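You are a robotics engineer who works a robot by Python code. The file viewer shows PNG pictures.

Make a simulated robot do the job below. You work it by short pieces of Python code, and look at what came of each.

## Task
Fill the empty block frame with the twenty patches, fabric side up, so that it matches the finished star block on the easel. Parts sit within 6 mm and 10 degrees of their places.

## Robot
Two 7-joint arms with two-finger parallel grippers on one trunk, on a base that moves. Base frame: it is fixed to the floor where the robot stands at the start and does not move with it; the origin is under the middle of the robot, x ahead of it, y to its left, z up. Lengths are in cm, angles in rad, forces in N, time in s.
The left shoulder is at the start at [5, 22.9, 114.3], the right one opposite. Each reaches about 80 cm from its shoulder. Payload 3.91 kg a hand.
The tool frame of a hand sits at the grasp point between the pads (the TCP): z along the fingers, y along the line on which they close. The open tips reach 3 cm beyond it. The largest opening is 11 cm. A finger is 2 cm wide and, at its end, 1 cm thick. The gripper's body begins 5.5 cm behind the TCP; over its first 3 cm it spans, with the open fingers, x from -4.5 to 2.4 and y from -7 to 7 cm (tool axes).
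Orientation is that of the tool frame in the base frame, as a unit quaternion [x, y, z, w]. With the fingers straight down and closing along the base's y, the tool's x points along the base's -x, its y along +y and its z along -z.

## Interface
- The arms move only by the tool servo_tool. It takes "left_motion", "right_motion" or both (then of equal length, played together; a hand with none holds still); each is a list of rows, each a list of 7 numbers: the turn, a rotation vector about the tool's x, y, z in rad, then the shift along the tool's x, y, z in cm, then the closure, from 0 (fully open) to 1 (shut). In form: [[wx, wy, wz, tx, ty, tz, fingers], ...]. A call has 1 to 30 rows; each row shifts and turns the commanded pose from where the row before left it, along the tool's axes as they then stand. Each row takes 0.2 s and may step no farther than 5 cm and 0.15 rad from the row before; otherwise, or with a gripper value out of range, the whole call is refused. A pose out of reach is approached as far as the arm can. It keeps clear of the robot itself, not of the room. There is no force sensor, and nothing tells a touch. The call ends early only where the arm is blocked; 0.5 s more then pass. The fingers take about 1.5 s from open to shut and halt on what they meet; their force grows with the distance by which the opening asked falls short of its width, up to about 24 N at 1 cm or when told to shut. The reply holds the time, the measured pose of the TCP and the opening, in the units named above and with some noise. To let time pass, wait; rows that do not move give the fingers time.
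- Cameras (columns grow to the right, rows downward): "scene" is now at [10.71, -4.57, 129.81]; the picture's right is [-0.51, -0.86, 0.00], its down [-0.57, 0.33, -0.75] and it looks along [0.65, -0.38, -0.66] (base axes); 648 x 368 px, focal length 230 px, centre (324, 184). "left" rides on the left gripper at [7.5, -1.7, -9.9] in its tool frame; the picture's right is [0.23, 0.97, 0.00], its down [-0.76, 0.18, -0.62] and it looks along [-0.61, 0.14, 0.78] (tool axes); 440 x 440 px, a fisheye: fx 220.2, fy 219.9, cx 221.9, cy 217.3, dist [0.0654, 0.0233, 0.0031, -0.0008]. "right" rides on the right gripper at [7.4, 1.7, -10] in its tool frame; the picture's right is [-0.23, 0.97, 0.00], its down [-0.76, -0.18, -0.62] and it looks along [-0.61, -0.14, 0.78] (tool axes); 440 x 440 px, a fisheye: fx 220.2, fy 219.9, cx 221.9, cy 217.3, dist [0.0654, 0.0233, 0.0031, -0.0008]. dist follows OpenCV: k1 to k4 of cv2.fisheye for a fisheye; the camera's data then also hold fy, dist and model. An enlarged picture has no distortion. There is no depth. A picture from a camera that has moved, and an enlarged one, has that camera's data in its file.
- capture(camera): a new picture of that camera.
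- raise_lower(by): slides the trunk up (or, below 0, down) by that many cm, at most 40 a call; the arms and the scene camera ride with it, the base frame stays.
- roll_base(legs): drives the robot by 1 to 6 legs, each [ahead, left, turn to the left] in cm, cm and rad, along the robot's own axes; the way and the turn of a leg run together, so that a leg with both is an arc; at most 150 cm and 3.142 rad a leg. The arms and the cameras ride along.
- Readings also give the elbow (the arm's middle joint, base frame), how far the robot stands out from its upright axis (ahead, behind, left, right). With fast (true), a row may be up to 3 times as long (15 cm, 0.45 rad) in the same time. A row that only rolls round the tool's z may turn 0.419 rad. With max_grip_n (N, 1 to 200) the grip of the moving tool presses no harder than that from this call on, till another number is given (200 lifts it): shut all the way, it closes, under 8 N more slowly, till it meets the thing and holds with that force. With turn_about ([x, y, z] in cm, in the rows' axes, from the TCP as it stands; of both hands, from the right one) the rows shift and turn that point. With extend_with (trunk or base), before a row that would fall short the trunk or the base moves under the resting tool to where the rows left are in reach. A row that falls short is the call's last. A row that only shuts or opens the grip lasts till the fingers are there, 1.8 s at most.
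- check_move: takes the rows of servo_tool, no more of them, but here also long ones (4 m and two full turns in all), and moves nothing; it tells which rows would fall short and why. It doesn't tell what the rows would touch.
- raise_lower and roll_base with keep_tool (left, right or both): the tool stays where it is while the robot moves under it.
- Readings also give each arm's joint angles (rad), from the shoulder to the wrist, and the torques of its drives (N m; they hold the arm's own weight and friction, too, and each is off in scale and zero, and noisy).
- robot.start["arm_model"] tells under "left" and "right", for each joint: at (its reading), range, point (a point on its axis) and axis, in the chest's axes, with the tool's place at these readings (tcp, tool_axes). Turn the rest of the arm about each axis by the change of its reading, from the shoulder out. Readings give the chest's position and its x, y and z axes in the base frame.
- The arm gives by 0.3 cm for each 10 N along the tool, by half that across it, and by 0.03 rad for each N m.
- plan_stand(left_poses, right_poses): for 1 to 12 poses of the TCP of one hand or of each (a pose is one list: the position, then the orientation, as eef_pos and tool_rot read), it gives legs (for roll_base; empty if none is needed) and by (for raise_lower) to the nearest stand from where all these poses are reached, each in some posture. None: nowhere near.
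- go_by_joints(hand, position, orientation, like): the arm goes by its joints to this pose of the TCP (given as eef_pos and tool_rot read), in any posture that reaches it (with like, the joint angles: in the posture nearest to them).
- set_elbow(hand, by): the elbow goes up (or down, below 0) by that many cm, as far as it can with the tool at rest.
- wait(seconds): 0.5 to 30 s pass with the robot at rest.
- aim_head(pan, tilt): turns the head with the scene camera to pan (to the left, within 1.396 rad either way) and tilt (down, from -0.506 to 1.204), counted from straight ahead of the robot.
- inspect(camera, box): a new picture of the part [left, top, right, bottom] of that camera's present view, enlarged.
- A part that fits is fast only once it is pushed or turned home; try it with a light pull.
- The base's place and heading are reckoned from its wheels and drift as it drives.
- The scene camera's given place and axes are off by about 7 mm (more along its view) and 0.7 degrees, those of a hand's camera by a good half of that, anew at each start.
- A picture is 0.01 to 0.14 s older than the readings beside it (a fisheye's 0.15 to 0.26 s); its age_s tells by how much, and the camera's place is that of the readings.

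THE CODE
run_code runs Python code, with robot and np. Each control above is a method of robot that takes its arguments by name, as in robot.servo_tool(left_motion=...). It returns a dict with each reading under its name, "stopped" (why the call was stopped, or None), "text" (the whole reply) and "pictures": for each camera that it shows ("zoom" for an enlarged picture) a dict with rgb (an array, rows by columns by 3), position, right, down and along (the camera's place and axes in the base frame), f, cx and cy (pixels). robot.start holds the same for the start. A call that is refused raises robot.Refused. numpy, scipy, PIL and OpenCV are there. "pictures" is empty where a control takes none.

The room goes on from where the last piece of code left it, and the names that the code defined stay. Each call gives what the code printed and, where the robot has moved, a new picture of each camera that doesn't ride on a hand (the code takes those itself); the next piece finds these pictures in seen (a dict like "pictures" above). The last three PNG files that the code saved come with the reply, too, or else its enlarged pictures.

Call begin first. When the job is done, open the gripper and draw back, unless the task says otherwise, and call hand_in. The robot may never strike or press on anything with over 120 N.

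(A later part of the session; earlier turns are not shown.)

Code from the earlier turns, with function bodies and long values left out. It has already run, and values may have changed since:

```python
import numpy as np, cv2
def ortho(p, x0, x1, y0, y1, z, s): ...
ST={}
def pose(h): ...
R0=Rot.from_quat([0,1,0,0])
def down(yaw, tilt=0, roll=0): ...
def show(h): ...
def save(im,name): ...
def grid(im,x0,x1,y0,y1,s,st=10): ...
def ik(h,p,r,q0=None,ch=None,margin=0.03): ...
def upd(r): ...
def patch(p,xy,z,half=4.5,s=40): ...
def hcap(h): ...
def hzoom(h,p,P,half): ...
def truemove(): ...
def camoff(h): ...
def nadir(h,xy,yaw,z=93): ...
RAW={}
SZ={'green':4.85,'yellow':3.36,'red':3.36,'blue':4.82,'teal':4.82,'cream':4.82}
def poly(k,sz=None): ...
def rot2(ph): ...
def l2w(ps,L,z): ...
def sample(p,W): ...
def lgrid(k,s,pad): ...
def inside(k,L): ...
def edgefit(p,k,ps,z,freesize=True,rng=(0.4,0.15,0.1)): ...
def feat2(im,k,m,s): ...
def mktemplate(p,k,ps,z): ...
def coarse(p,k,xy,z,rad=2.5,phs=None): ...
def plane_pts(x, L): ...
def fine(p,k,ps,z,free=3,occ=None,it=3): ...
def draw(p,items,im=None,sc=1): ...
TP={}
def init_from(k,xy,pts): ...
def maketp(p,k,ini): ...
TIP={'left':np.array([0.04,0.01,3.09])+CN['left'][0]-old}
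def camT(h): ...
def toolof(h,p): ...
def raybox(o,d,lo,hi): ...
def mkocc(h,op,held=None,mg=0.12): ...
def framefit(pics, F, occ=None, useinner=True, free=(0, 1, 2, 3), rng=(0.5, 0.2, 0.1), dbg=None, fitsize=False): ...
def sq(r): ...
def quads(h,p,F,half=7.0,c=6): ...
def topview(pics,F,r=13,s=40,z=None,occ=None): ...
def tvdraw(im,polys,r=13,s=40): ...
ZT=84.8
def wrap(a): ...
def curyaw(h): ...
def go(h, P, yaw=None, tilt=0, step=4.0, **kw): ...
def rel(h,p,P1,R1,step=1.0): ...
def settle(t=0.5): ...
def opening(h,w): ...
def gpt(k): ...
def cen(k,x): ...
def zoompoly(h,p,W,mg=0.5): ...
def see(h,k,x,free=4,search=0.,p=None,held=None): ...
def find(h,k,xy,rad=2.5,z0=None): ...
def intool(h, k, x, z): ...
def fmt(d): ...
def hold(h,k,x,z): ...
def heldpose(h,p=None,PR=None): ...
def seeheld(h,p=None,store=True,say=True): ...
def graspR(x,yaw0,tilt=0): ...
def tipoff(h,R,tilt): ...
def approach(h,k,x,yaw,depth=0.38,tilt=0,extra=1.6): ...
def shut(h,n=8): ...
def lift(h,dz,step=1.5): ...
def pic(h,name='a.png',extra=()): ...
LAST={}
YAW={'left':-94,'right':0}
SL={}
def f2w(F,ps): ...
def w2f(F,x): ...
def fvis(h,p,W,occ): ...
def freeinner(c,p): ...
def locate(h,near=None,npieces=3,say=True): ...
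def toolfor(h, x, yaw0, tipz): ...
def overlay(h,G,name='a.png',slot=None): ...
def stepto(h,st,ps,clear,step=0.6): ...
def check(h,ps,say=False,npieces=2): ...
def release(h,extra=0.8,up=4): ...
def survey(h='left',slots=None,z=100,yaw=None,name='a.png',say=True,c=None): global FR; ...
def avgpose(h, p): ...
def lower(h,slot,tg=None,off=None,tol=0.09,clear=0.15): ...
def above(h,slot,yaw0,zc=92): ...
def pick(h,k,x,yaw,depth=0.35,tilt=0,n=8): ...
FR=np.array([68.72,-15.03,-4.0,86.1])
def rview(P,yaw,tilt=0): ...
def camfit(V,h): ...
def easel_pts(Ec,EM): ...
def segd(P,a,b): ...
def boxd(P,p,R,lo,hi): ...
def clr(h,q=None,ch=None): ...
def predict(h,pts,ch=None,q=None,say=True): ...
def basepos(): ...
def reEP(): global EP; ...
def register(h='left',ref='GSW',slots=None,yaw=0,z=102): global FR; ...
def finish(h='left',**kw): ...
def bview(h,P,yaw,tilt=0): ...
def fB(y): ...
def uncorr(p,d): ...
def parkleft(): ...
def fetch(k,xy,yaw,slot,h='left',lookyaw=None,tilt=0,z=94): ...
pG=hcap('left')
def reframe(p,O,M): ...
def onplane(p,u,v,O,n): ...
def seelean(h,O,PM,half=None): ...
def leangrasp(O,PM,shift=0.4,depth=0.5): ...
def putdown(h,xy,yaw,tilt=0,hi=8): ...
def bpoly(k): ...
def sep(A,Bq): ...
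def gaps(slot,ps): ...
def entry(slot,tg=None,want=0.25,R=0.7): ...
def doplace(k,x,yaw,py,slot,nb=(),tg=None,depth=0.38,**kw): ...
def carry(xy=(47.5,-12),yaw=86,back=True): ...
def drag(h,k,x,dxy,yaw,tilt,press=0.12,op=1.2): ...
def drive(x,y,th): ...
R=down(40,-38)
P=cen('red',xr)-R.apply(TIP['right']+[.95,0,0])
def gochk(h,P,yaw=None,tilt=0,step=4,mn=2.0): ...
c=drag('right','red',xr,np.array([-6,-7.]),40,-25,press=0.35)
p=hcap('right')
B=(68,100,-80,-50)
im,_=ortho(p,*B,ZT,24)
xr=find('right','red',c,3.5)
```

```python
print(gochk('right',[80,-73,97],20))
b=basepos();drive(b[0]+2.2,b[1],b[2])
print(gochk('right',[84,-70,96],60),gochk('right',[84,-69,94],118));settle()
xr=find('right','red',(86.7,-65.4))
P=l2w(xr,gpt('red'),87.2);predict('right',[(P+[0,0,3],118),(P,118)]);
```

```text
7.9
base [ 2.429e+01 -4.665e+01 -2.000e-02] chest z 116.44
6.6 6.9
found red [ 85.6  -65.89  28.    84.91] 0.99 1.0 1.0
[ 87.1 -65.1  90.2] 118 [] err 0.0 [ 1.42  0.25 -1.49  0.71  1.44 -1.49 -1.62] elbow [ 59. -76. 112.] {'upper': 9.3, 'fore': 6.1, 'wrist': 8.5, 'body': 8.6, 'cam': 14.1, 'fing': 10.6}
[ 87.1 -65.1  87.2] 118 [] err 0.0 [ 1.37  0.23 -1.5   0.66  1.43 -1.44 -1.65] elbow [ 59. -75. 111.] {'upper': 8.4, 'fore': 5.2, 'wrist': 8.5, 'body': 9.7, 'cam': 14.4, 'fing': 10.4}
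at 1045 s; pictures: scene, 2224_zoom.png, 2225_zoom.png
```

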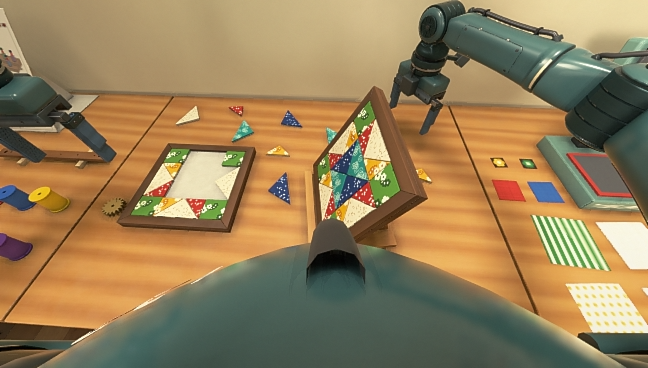

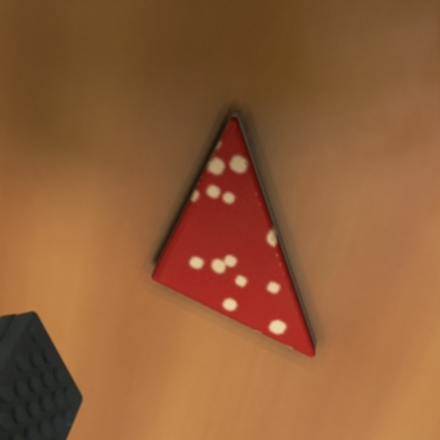

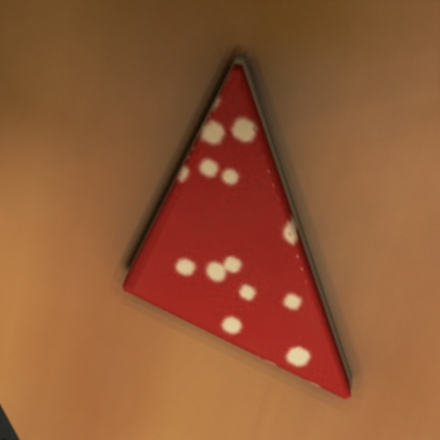

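```python
pick('right','red',xr,118,depth=0.66,n=10)
print(gochk('right',[78,-76,91],70,step=3),gochk('right',[58,-75,91],20,step=3))
xr2=putdown('right',(55,-74),20,hi=3)
x,yaw,py=fetch('yellow',(71.6,-70.9),68,None,h='right',z=93)
pick('right','yellow',x,yaw,depth=0.66,n=10);print(clr('right'))
print(gochk('right',[68,-76,93],40,step=3))
xs=carry(yaw=70)
register(slots=[])
```

```text
to go [-0.06  0.4  -1.64] deg 0.2 sc 1.00 z 84.83
  to go [ 0.17 -0.31 -0.99] deg 0.1 sc 1.00 z 84.87
  to go [-0.07 -0.03 -0.05] deg 0.1 sc 1.00 z 84.84
  held x 0.00 y -0.02 depth 0.66 ang -89.74 ta -0.10 tb 0.05 sc 1.00 0.96 open 3.3
  held x 0.01 y -0.01 depth 0.67 ang -89.76 ta -0.14 tb 0.09 sc 1.00 0.96 open 3.3
8.3 8.1
  clear 7.4 7.3
  top above rest 1.07
  top above rest 0.07
  lies at [ 54.66 -73.02 -70.16  84.71] 1.0
found yellow [ 69.91 -70.5  332.98  84.81] 0.98 1.0 1.0
grasp yaw 63 place yaw 63
  to go [ 0.25  0.12 -1.44] deg 0.3 sc 0.99 z 84.90
  to go [-0.02 -0.06 -1.11] deg 0.3 sc 0.99 z 84.88
  to go [0.04 0.06 0.03] deg 0.3 sc 0.99 z 84.83
  held x -0.13 y -0.00 depth 0.60 ang -89.63 ta 0.59 tb 0.77 sc 0.99 0.96 open 3.33
  held x -0.12 y 0.00 depth 0.62 ang -89.64 ta 0.47 tb 0.73 sc 0.99 0.96 open 3.33
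{'upper': 17.4, 'fore': 7.5, 'wrist': 7.2, 'body': 7.1, 'cam': 12.1, 'fing': 6.9}
7.6
8.3 9.5
11.6
  held x -0.14 y -0.00 depth 0.59 ang -89.72 ta 0.19 tb 0.79 sc 0.98 0.96 open 3.33
base [ 16.13  -20.88   -0.029] chest z 119.37
  held x -0.13 y 0.00 depth 0.61 ang -89.69 ta 0.24 tb 0.66 sc 0.99 0.96 open 3.33
11.1 15.3
  clear 14.5 13.0
  top above rest 1.21
  top above rest -0.01
  lies at [ 46.18 -11.55 -20.45  84.88] 1.0
14.5 16.4 6.9
found green [ 62.01  -7.27 354.88  86.04] 0.96 1.0 1.0
frame shift [-0.03  0.11] 0.01
frame [ 68.94 -15.38  -4.44  86.07] e 0.001 256
at 1111 s; pictures: scene, a.png
```

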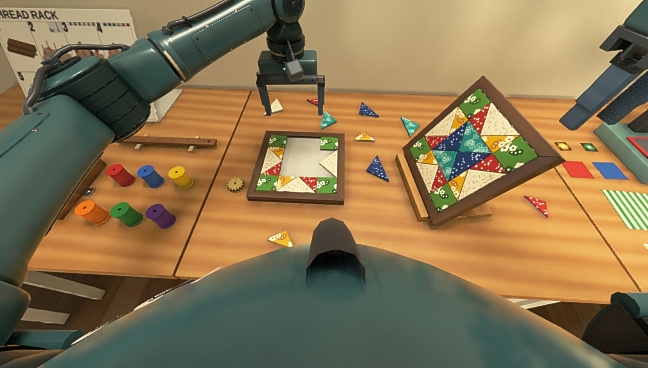

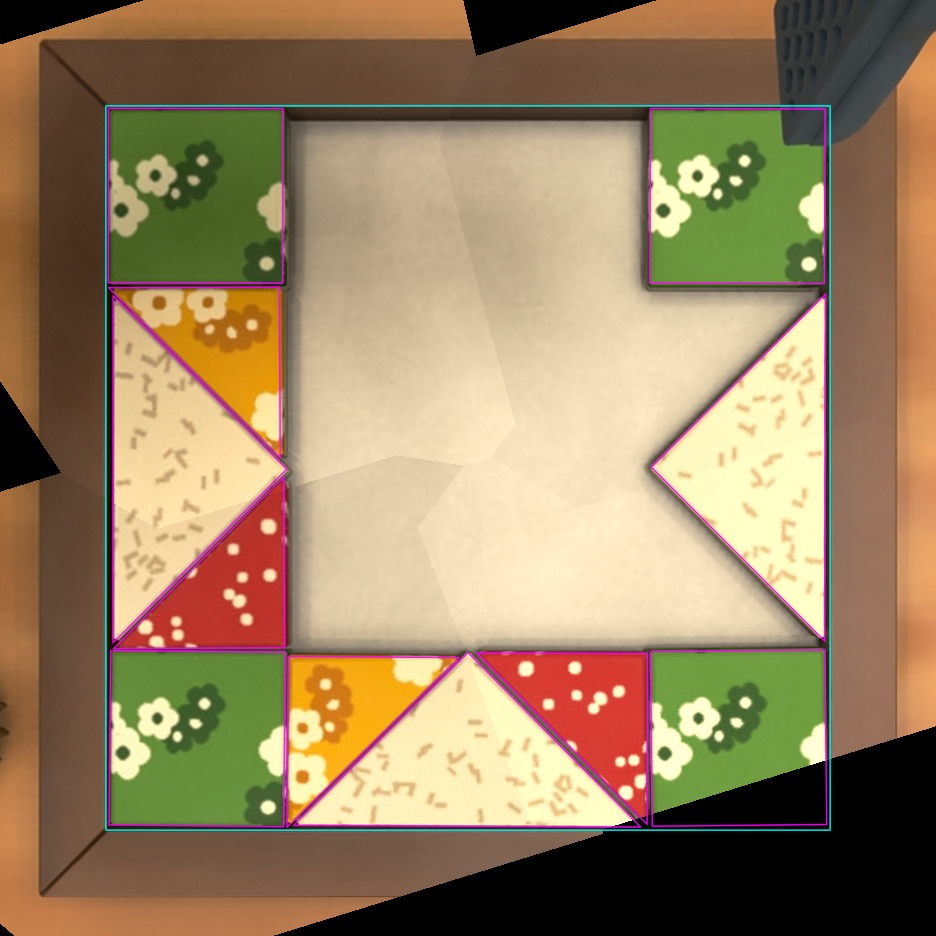

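```python
x,yaw,py=fetch('yellow',cen('yellow',xs)[:2],-110,'YE')
ok=doplace('yellow',x,yaw,py,'YE',['CE','GSE','RS'])
assert ok
parkleft()
print(gochk('right',[56,-66,115],15),gochk('right',[56,-75,106],20),gochk('right',[54,-75,94],20))
x,yaw,py=fetch('red',cen('red',xr2)[:2],20,None,h='right',z=93)
pick('right','red',x,yaw,depth=0.66,n=10);print(clr('right'))
print(gochk('right',[55,-76,100],15,step=3),gochk('right',[55,-73,114],15,step=3),gochk('right',[55,-62,116],25,step=3),gochk('right',[53,-47,116],30,step=3));seeheld('right')
print(gochk('right',[48,-30,116],60,step=3),gochk('right',[47.5,-13,108],70,step=3))
xs=putdown('right',(47.5,-12),70)
print(gochk('right',[47,-14,110],70),gochk('right',[48,-30,117],45),gochk('right',[51,-54,117],10))
```

```text
found yellow [ 46.13 -11.6  339.88  84.68] 0.97 1.0 1.0
grasp yaw -110 place yaw 41
entry offset [0.2  0.43] {'rim': 0.55, 'GSE': 0.26, 'RS': 0.36, 'CE': 0.25} | final {'rim': 0.13, 'GSE': 0.06, 'RS': 0.33, 'CE': 0.09}
  to go [-0.02 -0.07 -1.43] deg 0.1 sc 0.99 z 84.69
  to go [-0.04  0.01 -0.79] deg 0.1 sc 0.99 z 84.73
  to go [0.06 0.   0.04] deg 0.1 sc 0.99 z 84.69
  held x -0.00 y -0.02 depth 0.37 ang 90.02 ta -0.45 tb -0.44 sc 0.99 1.00 open 3.33
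  held x -0.00 y -0.02 depth 0.36 ang 90.04 ta -0.56 tb -0.38 sc 0.99 1.00 open 3.33
left [ 64.81 -21.16  90.67] ypr [40.6  0.   0. ] open 3.33 q [1.152, 0.195, -1.281, 1.379, 1.126, -1.677, 1.838]
  held x 0.01 y -0.02 depth 0.38 ang 90.03 ta -0.72 tb -0.33 sc 0.99 1.00 open 3.33
  frame [ 68.92 -15.43  -4.48  86.03] e 0.000 [(0, 2, 58, -0.0)]
    GSE [-0.   -0.02 -0.    0.01]
    CS [-0.    0.02  0.02 -0.04]
  off [-0.13 -0.1 ] 0.2 deg; tips 1.51 top 1.91 tilt -0.8 -0.4 | F [ 68.92 -15.43  -4.48  86.03] {'GSE': [-0.0, -0.02], 'CS': [-0.0, 0.02]}
  off [-0.01  0.02] 0.2 deg; tips 0.82 top 1.23 tilt -0.4 0.1 | F [ 68.96 -15.53  -4.56  86.07] {'GSE': [0.01, -0.03], 'CS': [-0.01, 0.02]}
  off [-0.02  0.1 ] -0.3 deg; tips 0.20 top 0.60 tilt -0.7 -0.4 | F [ 68.95 -15.4   -4.58  86.13] {'GSE': [0.0, -0.02], 'CS': [-0.01, 0.02]}
  off [-0.05 -0.08] 0.3 deg; tips 0.19 top 0.58 tilt -0.7 -0.4 | F [ 68.92 -15.31  -4.62  86.12] {'GSE': [-0.02, -0.02], 'CS': [-0.0, 0.02]}
lined up: True
frame [ 68.83 -15.33  -4.53  86.09] e 0.000 254
   YE from nominal [-0.07 -0.22] 0.7 deg; moved [0.05 0.02]; dz 0.07 tilt -0.2 -0.1 sc 1.00 vis 1.00
   CE from nominal [ 0.03 -0.  ] -0.0 deg; moved [ 0.02 -0.01]; dz -0.06 tilt -0.0 0.2 sc 1.00 vis 1.00
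   GSE from nominal [-0.01 -0.04] 0.2 deg; moved [-0.01 -0.02]; dz 0.03 tilt 0.1 0.3 sc 1.00 vis 0.65
   RS from nominal [-0.06 -0.07] -0.1 deg; moved [ 0.01 -0.01]; dz 0.05 tilt -0.3 0.2 sc 1.00 vis 0.95
5.6 5.3 6.8
found red [ 54.47 -72.98 289.84  84.85] 0.94 1.0 1.0
grasp yaw 20 place yaw 20
  to go [-0.17  0.04 -1.32] deg 0.4 sc 1.00 z 84.84
  to go [-0.06  0.   -0.95] deg 0.3 sc 1.00 z 84.77
  to go [0.05 0.03 0.06] deg 0.3 sc 1.00 z 84.89
  held x -0.04 y -0.01 depth 0.71 ang -89.60 ta -0.04 tb 0.23 sc 0.99 0.96 open 3.32
  held x -0.04 y -0.02 depth 0.68 ang -89.59 ta -0.01 tb 0.24 sc 0.99 0.97 open 3.32
{'upper': 22.3, 'fore': 9.6, 'wrist': 9.4, 'body': 8.6, 'cam': 11.2, 'fing': 7.6}
7.5 8.6 6.0 6.1
  held x -0.03 y -0.01 depth 0.42 ang -89.80 ta -0.11 tb 0.18 sc 1.00 0.96 open 3.32
11.8 15.6
  clear 14.4 12.7
  top above rest 1.05
  top above rest 0.04
  lies at [ 46.52 -12.01 -20.27  84.78] 1.0
14.5 16.3 6.8
at 1185 s; pictures: scene, b.png, a.png
```

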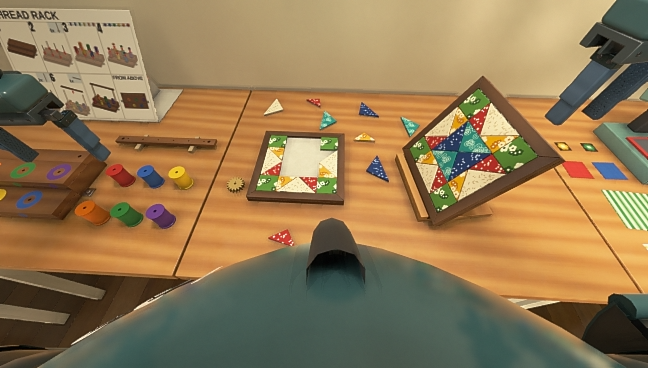

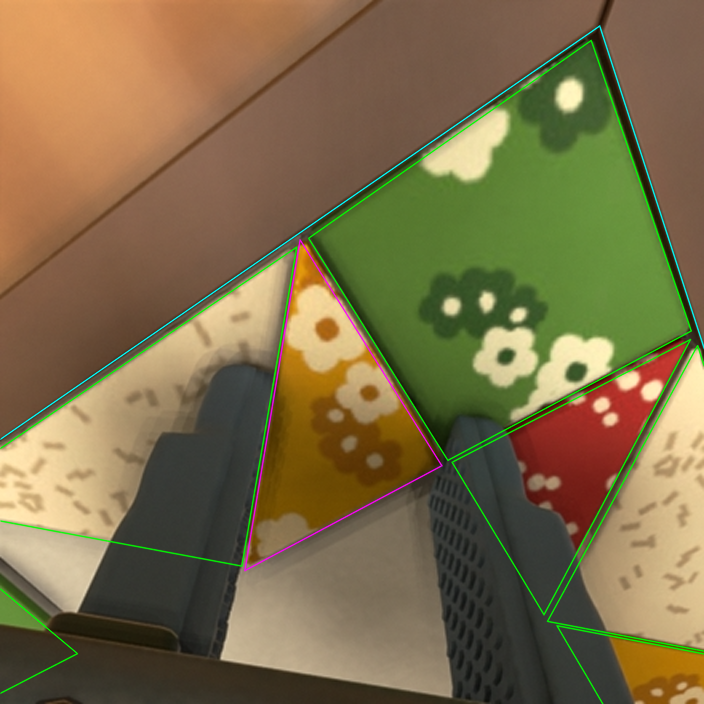

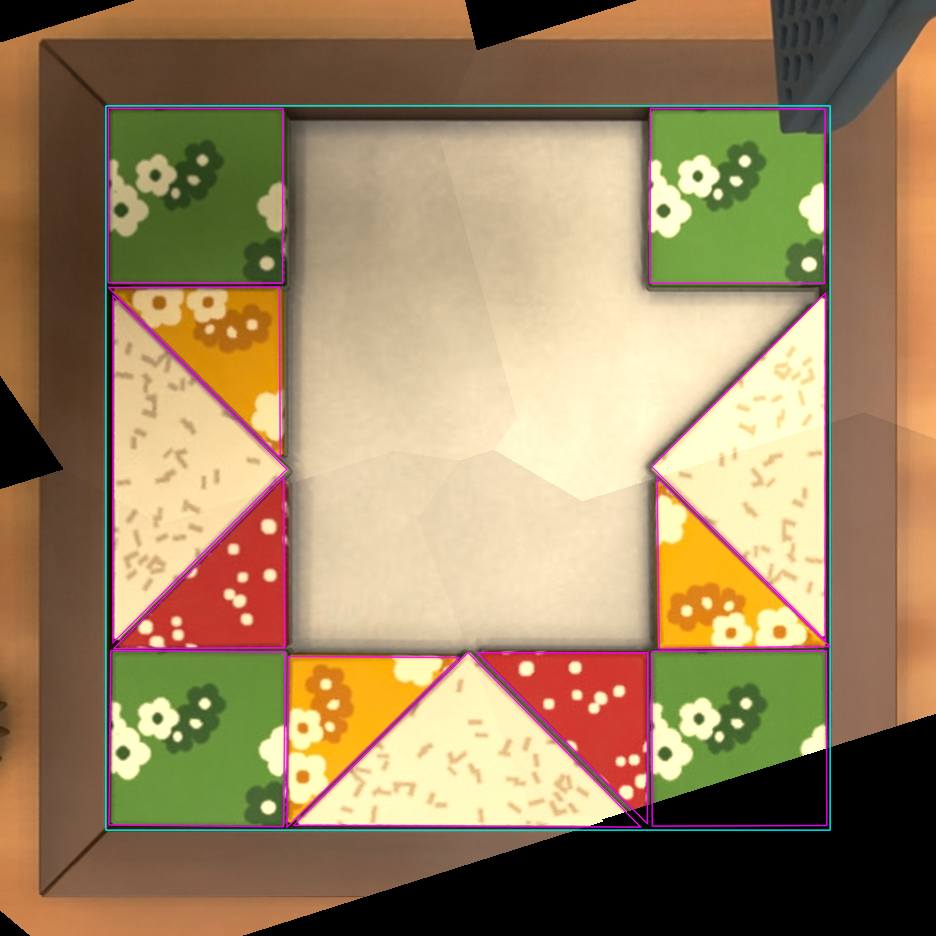

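```python
def above(h,slot,yaw0,zc=90.8):
    k,tg,off,nom=SL[slot]
    P,R,yaw=toolfor(h,f2w(FR,tg+np.r_[off,0]),yaw0,FR[3]+1.6)
    if pose(h)[0][2]<zc-.3: lift(h,zc-pose(h)[0][2],1.0)
    gochk(h,P,yaw,step=2.0);settle()
gochk('left',[50,-5,100],-40)
x,yaw,py=fetch('red',cen('red',xs)[:2],-110,'RE')
ok=doplace('red',x,yaw,py,'RE',['CE','GNE','YE'])
```

```text
found red [ 46.55 -11.85 339.91  84.82] 0.97 1.0 1.0
grasp yaw -110 place yaw -50
entry offset [-0.12  0.4 ] {'rim': 0.53, 'GNE': 0.26, 'CE': 0.27} | final {'rim': 0.13, 'GNE': 0.13, 'CE': 0.07, 'YE': 0.59}
  to go [ 0.17  0.2  -1.21] deg 0.4 sc 1.00 z 84.62
  to go [ 0.03 -0.04 -0.79] deg 0.5 sc 1.00 z 84.79
  to go [-0.1   0.06  0.09] deg 0.3 sc 1.00 z 84.71
  held x 0.04 y -0.00 depth 0.44 ang 88.67 ta 0.20 tb -0.04 sc 1.00 1.00 open 3.34
  held x 0.05 y 0.00 depth 0.45 ang 88.69 ta 0.23 tb 0.10 sc 1.00 1.00 open 3.33
left [ 72.09 -21.63  90.69] ypr [-50.7   0.2   0.2] open 3.33 q [1.269, 0.044, -1.326, 0.939, 1.189, -1.574, -0.002]
  held x 0.05 y 0.00 depth 0.45 ang 88.71 ta 0.21 tb 0.15 sc 1.00 1.00 open 3.33
  frame [ 69.05 -15.42  -4.56  86.11] e 0.006 [(0, 0, 44, -0.001), (0, 1, 9, 0.007), (0, 2, 19, -0.006), (0, 3, 40, -0.0), (1, 0, 24, 0.013)]
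    YE [ 0.    0.01 -0.01  0.02]
    YW [-0.03 -0.05 -0.03  0.03]
    GNW [ 0.   -0.02 -0.03 -0.  ]
  off [-0.14  0.08] -0.0 deg; tips 1.52 top 1.95 tilt 0.4 0.4 | F [ 69.05 -15.42  -4.56  86.11] {'YE': [0.0, 0.01], 'YW': [-0.03, -0.05], 'GNW': [0.0, -0.02]}
  off [0.06 0.13] -0.0 deg; tips 0.60 top 1.03 tilt 0.0 -0.0 | F [ 68.9  -15.44  -4.53  86.14] {'YE': [-0.01, 0.01], 'GNW': [-0.0, -0.01]}
  off [-0.02 -0.08] -0.0 deg; tips 0.80 top 1.23 tilt 0.3 0.4 | F [ 68.93 -15.43  -4.51  86.08] {'YE': [0.01, 0.01], 'GNW': [0.01, -0.02]}
  off [ 0.03 -0.02] -0.0 deg; tips 0.19 top 0.63 tilt 0.0 0.0 | F [ 68.93 -15.47  -4.41  86.09] {'YE': [-0.0, -0.0]}
  off [-0.09  0.01] -0.1 deg; tips 0.16 top 0.59 tilt 0.3 0.5 | F [ 69.01 -15.54  -4.5   85.98] {'YE': [-0.01, 0.0]}
  off [ 0.06 -0.01] -0.1 deg; tips 0.14 top 0.57 tilt -0.0 0.0 | F [ 68.88 -15.41  -4.55  86.08] {'YE': [-0.01, 0.0]}
lined up: True
frame [ 68.87 -15.38  -4.58  85.99] e 0.000 258
   RE from nominal [ 0.14 -0.08] -1.5 deg; moved [0.01 0.08]; dz 0.03 tilt -0.1 -0.0 sc 1.00 vis 1.00
   CE from nominal [ 0.01 -0.04] -0.1 deg; moved [-0.03 -0.04]; dz -0.05 tilt -0.0 0.1 sc 0.99 vis 1.00
   GNE from nominal [0.06 0.01] -0.2 deg; moved [ 0. -0.]; dz 0.02 tilt 0.0 0.0 sc 1.00 vis 0.94
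   YE from nominal [-0.08 -0.21] 0.6 deg; moved [-0.01  0.01]; dz 0.09 tilt -0.7 -0.2 sc 1.00 vis 1.00
at 1218 s; pictures: scene, b.png, a.png
```

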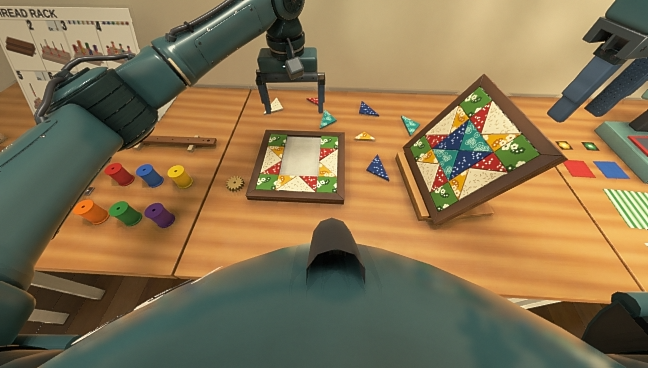

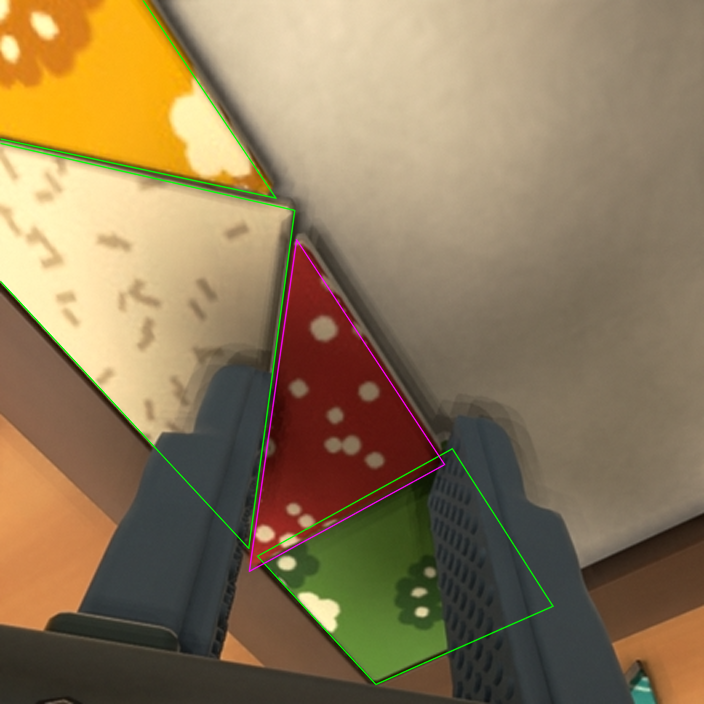

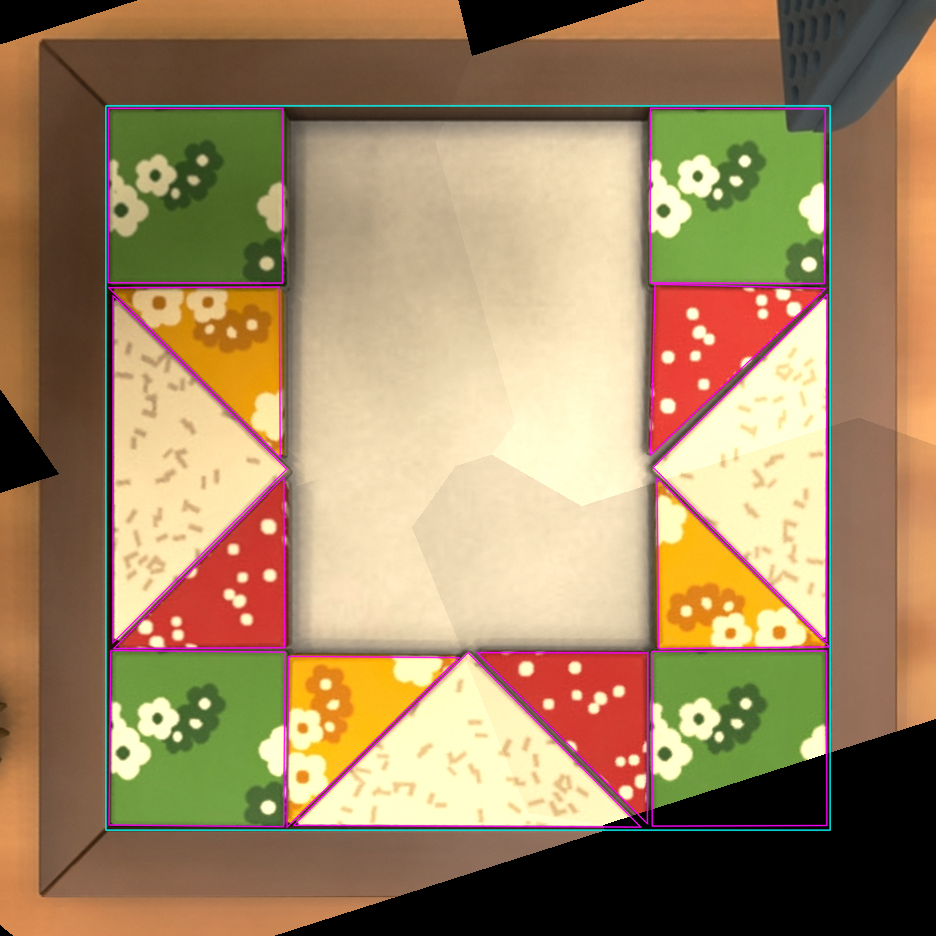

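```python
parkleft();show('left');show('right')
b=basepos();drive(b[0],b[1]-8,-0.45)
drive(22.3,-37,basepos()[2])
show('left');show('right');print(clr('left'),clr('right'))
upd(robot.aim_head(pan=0.55,tilt=0.85))
```

```text
left [ 53.86  21.03 108.27] ypr [-0.1 -0.1  0.1] open 11.0 q [1.391, 1.489, -1.129, 1.927, 1.646, -1.822, 0.469]
right [ 51.13 -53.99 116.67] ypr [9.9 0.1 0. ] open 4.72 q [1.965, 1.236, -1.464, 2.011, 1.911, -1.943, 0.648]
base [ 16.2   -29.03   -0.435] chest z 119.48
STOPPED: stopped in leg 1: the robot was blocked (the scanner: something stands in the base's way); the commanded pose is now the measured one
!! stopped in leg 1: the robot was blocked (the scanner: something stands in the base's way); the commanded pose is now the measured one
base [ 21.19 -35.1   -0.44] chest z 119.51
Traceback (most recent call last):
  File "code96", line 4, in <module>
    drive(22.3,-37,basepos()[2])
    ~~~~~^^^^^^^^^^^^^^^^^^^^^^^
  File "code84", line 10, in drive
    if r.get('stopped') or ST['short']: raise RuntimeError('base stopped')
                                        ^^^^^^^^^^^^^^^^^^^^^^^^^^^^^^^^^^
RuntimeError: base stopped
at 1228 s; pictures: scene
```

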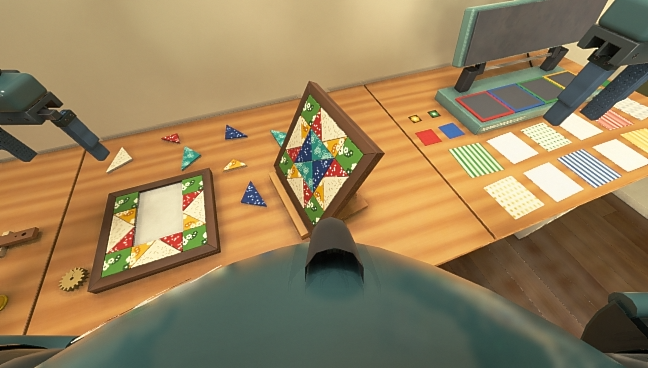

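```python
for h in YAW: YAW[h]=curyaw(h)
show('left');show('right')
upd(robot.aim_head(pan=0.55,tilt=0.85))
print(gochk('left',[58,10,108],-70),gochk('left',[44,14,108],-115,-20));settle();show('left')
pG=hcap('left');save(cv2.resize(pG['rgb'],None,fx=2,fy=2,interpolation=cv2.INTER_CUBIC),'b.png');print(pG['position'])
print(gochk('left',[60,8,106],-60))
register(slots=[])
```

```text
left [ 72.39 -11.78 108.23] ypr [-23.5  -0.1   0.2] open 11.0 q [1.391, 1.487, -1.129, 1.925, 1.644, -1.824, 0.473]
right [ 39.69 -79.46 116.76] ypr [-13.7   0.1  -0. ] open 4.72 q [1.965, 1.236, -1.466, 2.011, 1.911, -1.943, 0.648]
  (model: end pose short by 1.4)
!! left hand out of reach, approached as far as the arm can: row 8 (row 8: joint 2, 6 at its end (1 is at the shoulder); short by 1.4 cm and 0.07 rad)
Traceback (most recent call last):
  File "code97", line 5, in <module>
    print(gochk('left',[58,10,108],-70),gochk('left',[44,14,108],-115,-20));settle();show('left')
                                        ~~~~~^^^^^^^^^^^^^^^^^^^^^^^^^^^^^
  File "code90", line 10, in gochk
    go(h,P,yaw,tilt,step);return min(worst,min(clr(h).values()))
    ~~^^^^^^^^^^^^^^^^^^^
RuntimeError: move ended early
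at 1233 s; pictures: scene
```

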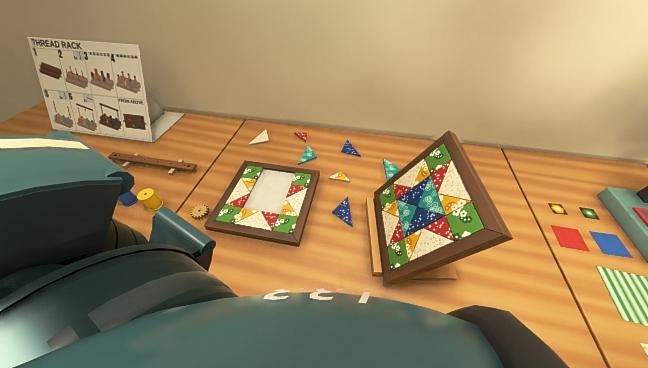

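```python
show('left');print(ST['left_elbow'])
pG=hcap('left');save(cv2.resize(pG['rgb'],None,fx=2,fy=2,interpolation=cv2.INTER_CUBIC),'b.png');print(pG['position'])
print(gochk('left',[66,4,105],-45));show('left')
register(slots=[])
```

```text
left [ 46.61  13.51 108.11] ypr [-106.6  -16.5   -0.2] open 11.0 q [1.71, 2.56, -1.36, 1.929, 1.838, -2.009, -1.967]
[20.88, 10.67, 117.08]
[ 47.92587718  22.36752089 115.4879271 ]
37.9
left [ 66.55   4.05 105.01] ypr [-44.9  -0.1   0.1] open 11.0 q [1.279, 1.995, -1.241, 1.944, 1.703, -1.585, -0.374]
found green [ 61.94  -7.35 354.98  86.06] 0.96 1.0 1.0
frame shift [-0.02 -0.06] 0.12
frame [ 68.87 -15.32  -4.54  86.18] e 0.000 254
at 1239 s; pictures: scene, b.png, a.png
```

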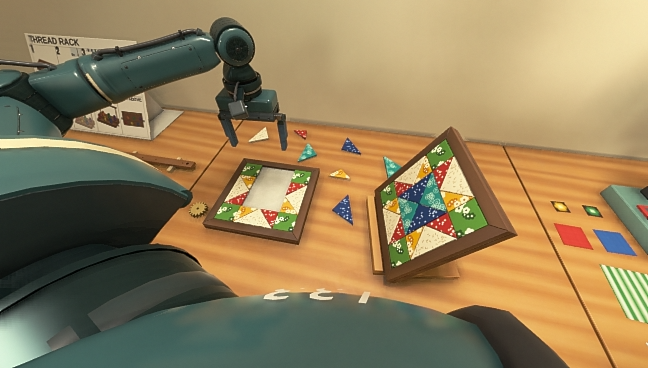

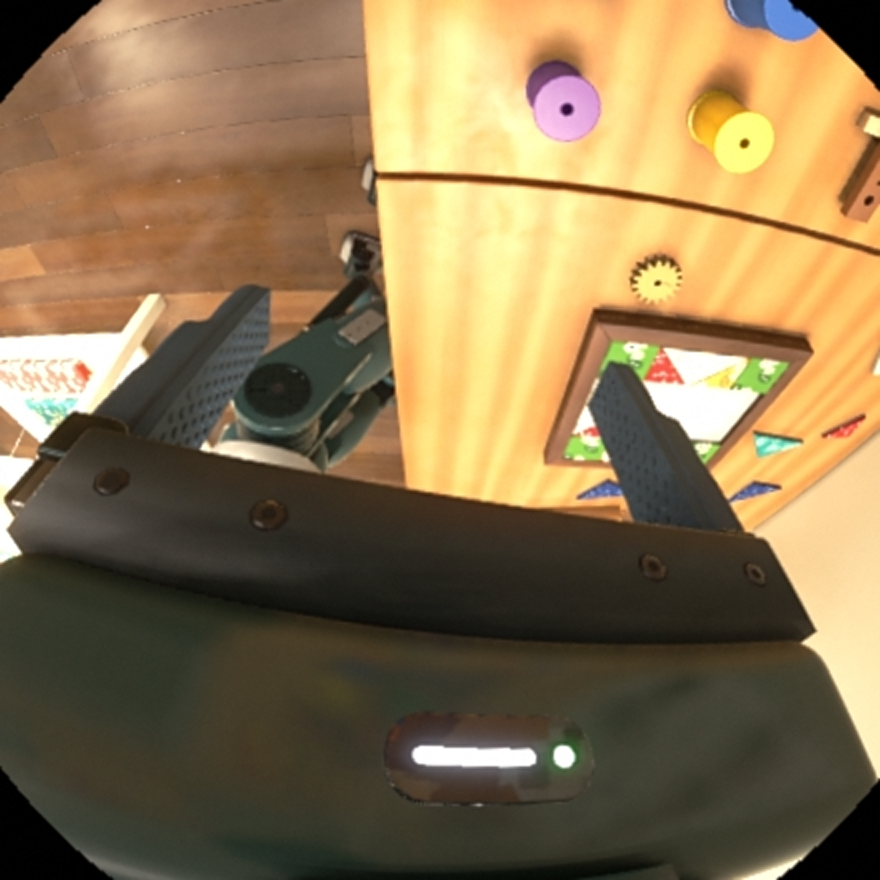

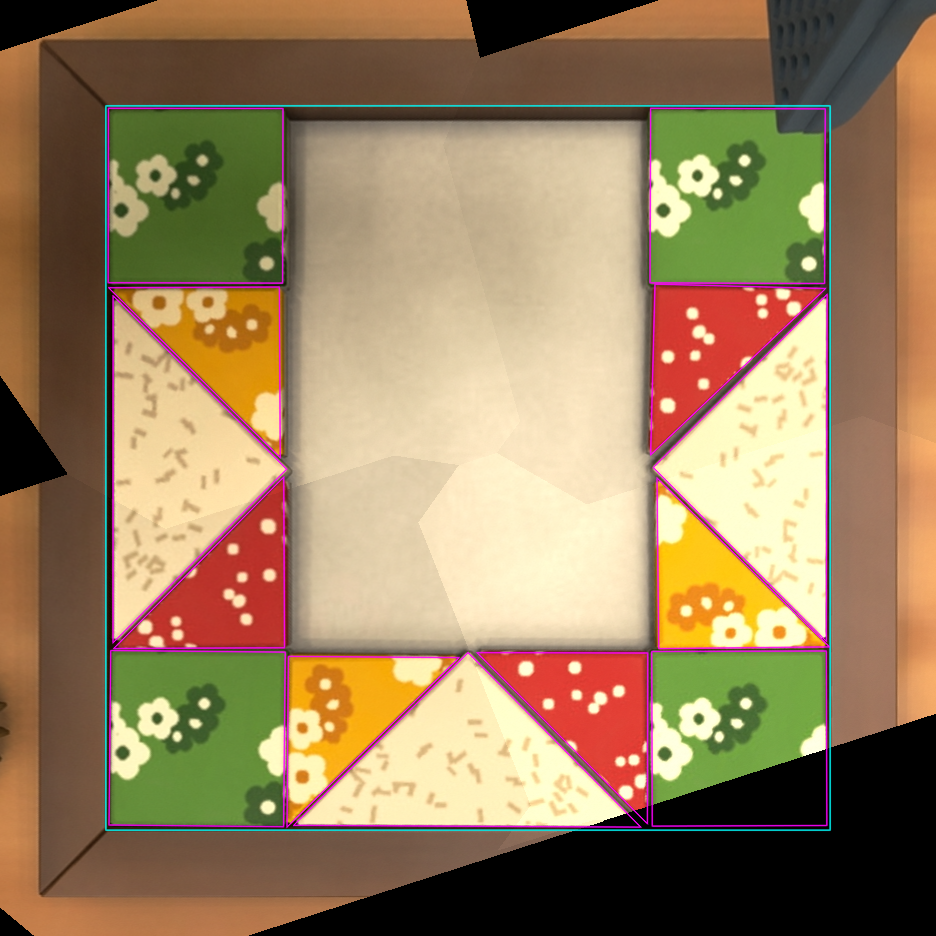

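```python
upd(robot.raise_lower(by=-4));print(ST['chest position'],ST['robot x, y, heading'])
print(gochk('left',[88,-20,100],-10,-8));settle();show('left')
p=hcap('left');B=(74,104,-56,4);im,_=ortho(p,*B,ZT,22);save(grid(im,*B,22,5),'a.png')
xy=(86.3,-23.3);p=nadir('left',xy,-60,94);show('left')
RAW['teal']=(hzoom('left',p,[*xy,ZT],6),xy)
save(patch(RAW['teal'][0],xy,ZT,6,60)[0],'b.png')
```

```text
[20.96, -35.28, 115.47] [21.19, -35.1, -0.44]
23.0
left [ 87.98 -20.09 100.04] ypr [-9.8 -8.1 -0.1] open 11.0 q [1.384, 1.004, -1.166, 1.33, 1.342, -1.663, 0.543]
left [ 90.94 -27.94  93.72] ypr [-59.8   0.2  -0.1] open 11.0 q [1.386, 0.646, -1.26, 0.866, 1.332, -1.628, -0.414]
at 1245 s; pictures: scene, a.png, b.png
```

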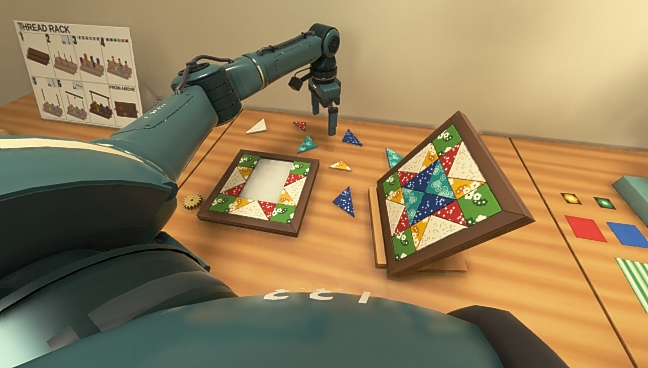

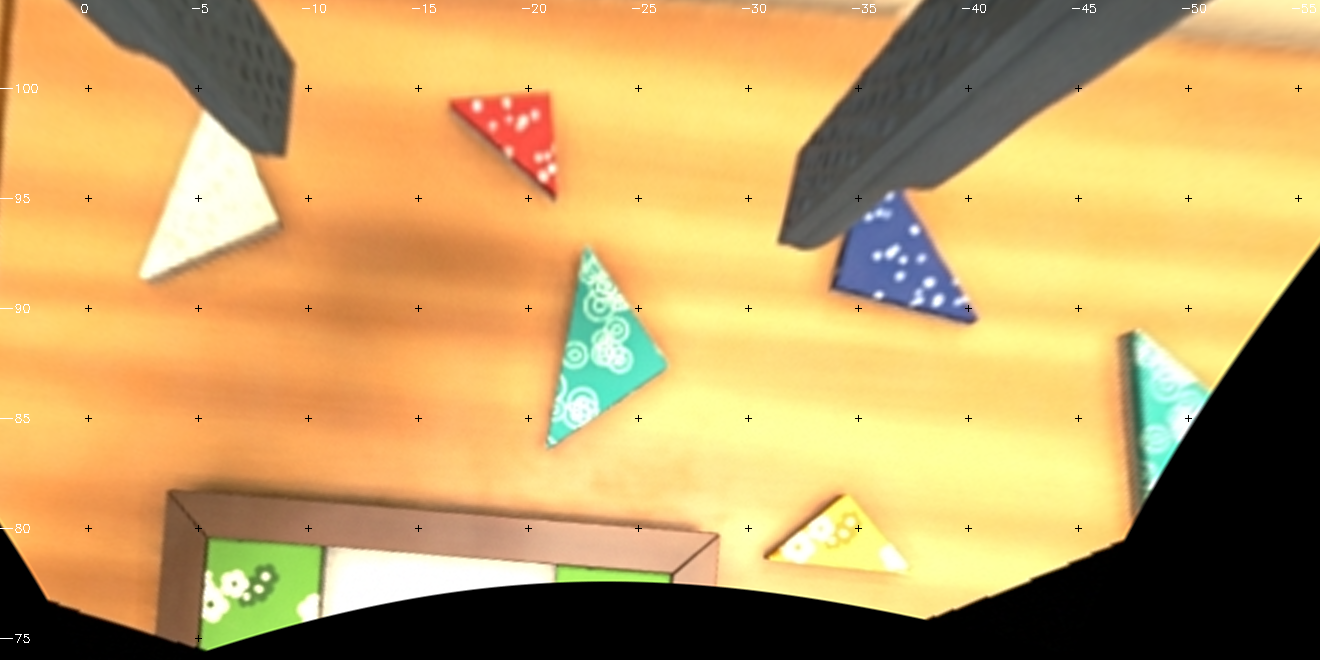

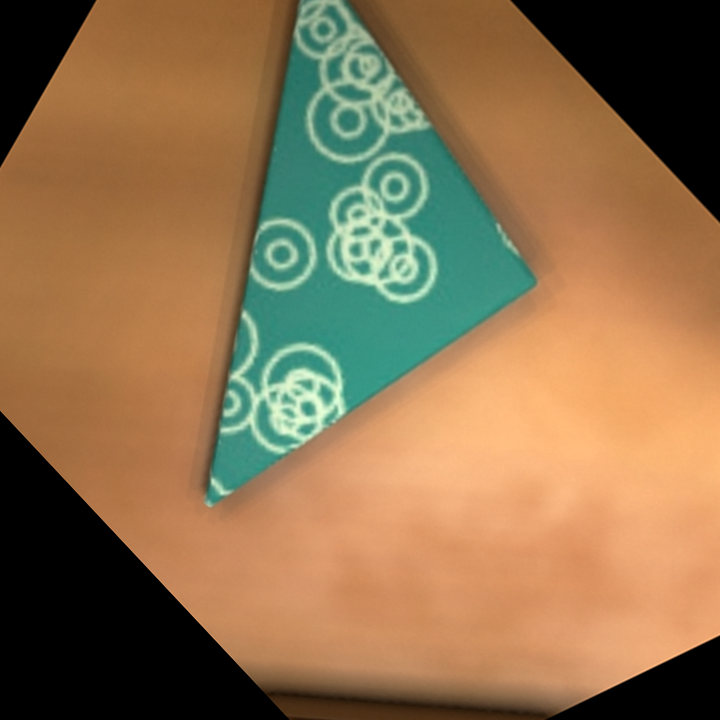

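```python
maketp(RAW['teal'][0],'teal',init_from('teal',RAW['teal'][1],[(538,282),(310,-62),(206,508)]));save(cv2.resize(TP['teal']['im'],None,fx=2,fy=2),'b.png')
print(gochk('left',[91,-8,95],-21,-12));settle()
xc=find('left','cream',(95,-5.7))
def bring(k,x,yaw,tilt,xy,yaw2=None):
    yaw=yaw+wrap(2*(x[2]-90-yaw))/2
    pick('left',k,x,yaw,depth=0.7,tilt=tilt,n=10);show('left');print(clr('left'))
    return putdown('left',xy,yaw if yaw2 is None else yaw2,tilt,hi=2)
xs=bring('cream',xc,-21,-11,(87,-7),-80)
```

```text
teal z 84.65 [  88.484  -21.576 -100.741    4.82 ]
22.4
found cream [ 95.96  -3.8  248.69  84.64] 0.87 0.99 1.0
  to go [ 0.13  0.11 -1.5 ] deg 0.2 sc 0.98 z 84.69
  to go [-0.21 -0.01 -0.98] deg 0.4 sc 0.98 z 84.57
  to go [-0.   -0.04 -0.04] deg 0.4 sc 0.98 z 84.68
  held x -0.08 y -0.02 depth 0.46 ang -90.00 ta 0.19 tb -11.24 sc 0.97 1.00 open 4.76
  held x -0.08 y -0.02 depth 0.46 ang -89.99 ta 0.19 tb -11.25 sc 0.97 1.00 open 4.76
left [94.75 -5.76 89.18] ypr [-21.3 -11.5   0.2] open 4.76 q [1.216, 1.018, -1.176, 0.794, 1.412, -1.311, -0.194]
{'upper': 35.9, 'fore': 40.2, 'wrist': 38.8, 'body': 35.8, 'cam': 38.5, 'fing': 37.6}
  clear 33.0 32.6
  top above rest 1.12
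  top above rest -0.19
  lies at [  88.53   -6.92 -170.01   84.65] 0.99
at 1267 s; pictures: scene, b.png
```

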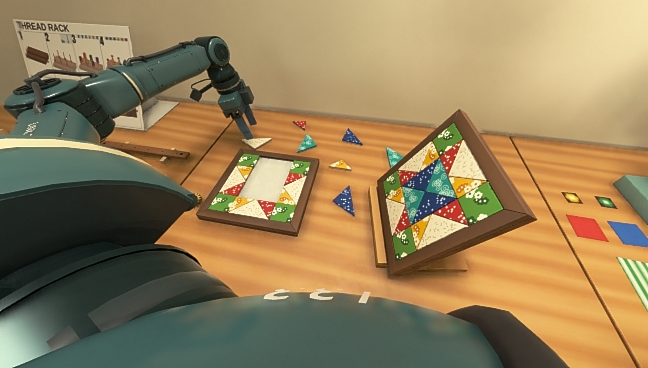

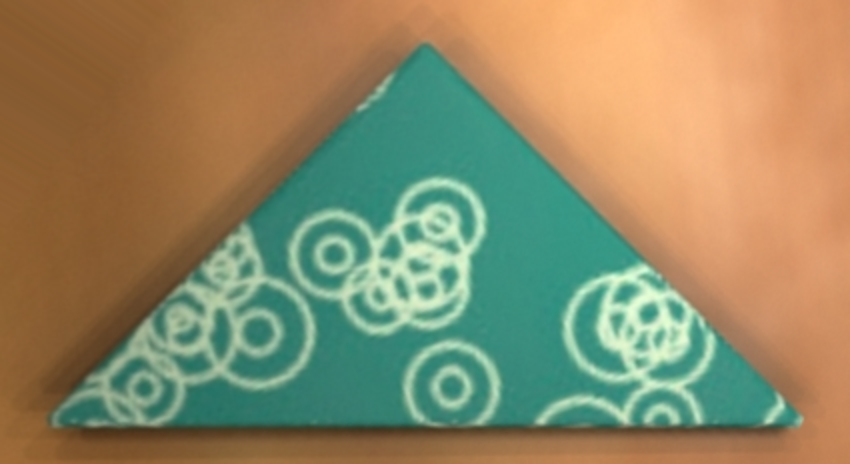

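```python
def pick(h,k,x,yaw,depth=0.35,tilt=0,n=8,extra=1.6):
    x=approach(h,k,x,yaw,depth,tilt,extra);y,z=shut(h,n);d=intool(h,k,y,z)
    if ST[h+'_opening']<SZ[k]-0.6: raise RuntimeError('grip too narrow')
    lift(h,2,1.0);settle();y,z=seeheld(h);d2=intool(h,k,y,z)
    if abs(d2['depth']-d['depth'])>0.1 or abs(d2['ta']-d['ta'])>2 or abs(d2['tb']-d['tb'])>2: raise RuntimeError('piece moved in the grip')
def doplace(k,x,yaw,py,slot,nb=(),tg=None,depth=0.38,extra=1.6,fin=True,want=0.25,**kw):
    off=entry(slot,tg,want)
    pick('left',k,x,yaw,depth=depth,extra=extra)
    above('left',slot,py);show('left')
    ok=lower('left',slot,tg=tg,off=off,**kw);print('lined up:',ok);overlay('left',LAST['F'],'b.png')
    if ok and fin: finish(slots=[slot,*nb])
    return ok
x,yaw,py=fetch('cream',cen('cream',xs)[:2],-80,'CN',z=93)
print('apex to frame edge',w2f(FR,l2w(x,poly('cream')[0],0).tolist()[:2]+[0,0] if False else np.r_[l2w(x,poly('cream')[0],0)[:2],0,0])[0]-12.0)
ok=doplace('cream',x,yaw,py,'CN',['GNW','GNE'],tg=SL['CN'][1]+[0.04,0,0],depth=0.4,extra=1.1)
```

```text
found cream [ 88.47  -6.84 190.12  84.7 ] 0.71 0.99 1.0
grasp yaw -80 place yaw -95
apex to frame edge 2.211141551526646
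entry offset [-0.25  0.  ] {'rim': 0.26, 'GNW': 0.38, 'GNE': 0.31} | final {'rim': 0.01, 'GNW': 0.38, 'GNE': 0.31}
  to go [ 0.04  0.15 -1.54] deg 0.6 sc 0.98 z 84.58
  to go [ 0.17 -0.14 -0.91] deg 0.1 sc 0.98 z 84.67
  to go [-0.03 -0.    0.03] deg 0.2 sc 0.98 z 84.64
  held x -0.01 y -0.02 depth 0.41 ang -90.00 ta 0.02 tb 0.03 sc 0.97 1.00 open 4.8
  held x -0.02 y -0.02 depth 0.40 ang -89.99 ta 0.06 tb 0.09 sc 0.96 1.00 open 4.8
left [ 76.32 -15.85  90.83] ypr [-94.6   0.2  -0. ] open 4.8 q [1.182, 1.316, -1.286, 1.784, 1.456, -1.503, -0.756]
  held x -0.02 y -0.02 depth 0.39 ang -89.96 ta 0.17 tb 0.14 sc 0.95 1.00 open 4.8
  frame [ 68.78 -15.35  -4.54  86.  ] e 0.012 [(0, 0, 28, -0.012), (0, 1, 23, 0.001), (0, 2, 15, 0.001)]
    YW [ 0.01 -0.01 -0.02  0.02]
    GNW [ 0.02  0.    0.01 -0.01]
    RS [0.05 0.03 0.02 0.02]
  off [-0.07  0.04] -0.1 deg; tips 1.73 top 2.12 tilt 0.2 -0.0 | F [ 68.78 -15.35  -4.54  86.  ] {'YW': [0.01, -0.01], 'GNW': [0.02, 0.0], 'RS': [0.05, 0.03]}
  off [-0.02  0.01] -0.0 deg; tips 0.64 top 1.03 tilt 0.2 -0.1 | F [ 68.93 -15.38  -4.6   86.13] {'YW': [0.02, -0.01], 'GNW': [0.03, 0.0]}
  off [-0.02 -0.01] -0.1 deg; tips 0.27 top 0.67 tilt -0.1 0.4 | F [ 68.94 -15.27  -4.58  86.14] {'YW': [0.01, -0.01], 'GNW': [0.02, -0.0]}
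  off [ 0.01 -0.08] 0.0 deg; tips 0.04 top 0.43 tilt 0.2 -0.2 | F [ 68.77 -15.4   -4.5   86.16] {'YW': [0.01, -0.02], 'GNW': [0.02, -0.0]}
lined up: True
frame [ 68.8  -15.41  -4.34  86.07] e 0.001 217
   CN from nominal [ 0.02 -0.03] -0.0 deg; moved [-0.09  0.05]; dz -0.08 tilt 0.2 0.0 sc 0.99 vis 1.00
   GNW from nominal [0.08 0.06] -0.1 deg; moved [ 0.01 -0.  ]; dz 0.02 tilt -0.4 0.2 sc 1.00 vis 1.00
   GNE from nominal [0.06 0.01] -0.2 deg; moved [0. 0.]; dz 0.01 tilt -0.2 -0.0 sc 1.00 vis 0.93
at 1292 s; pictures: scene, b.png, a.png
```

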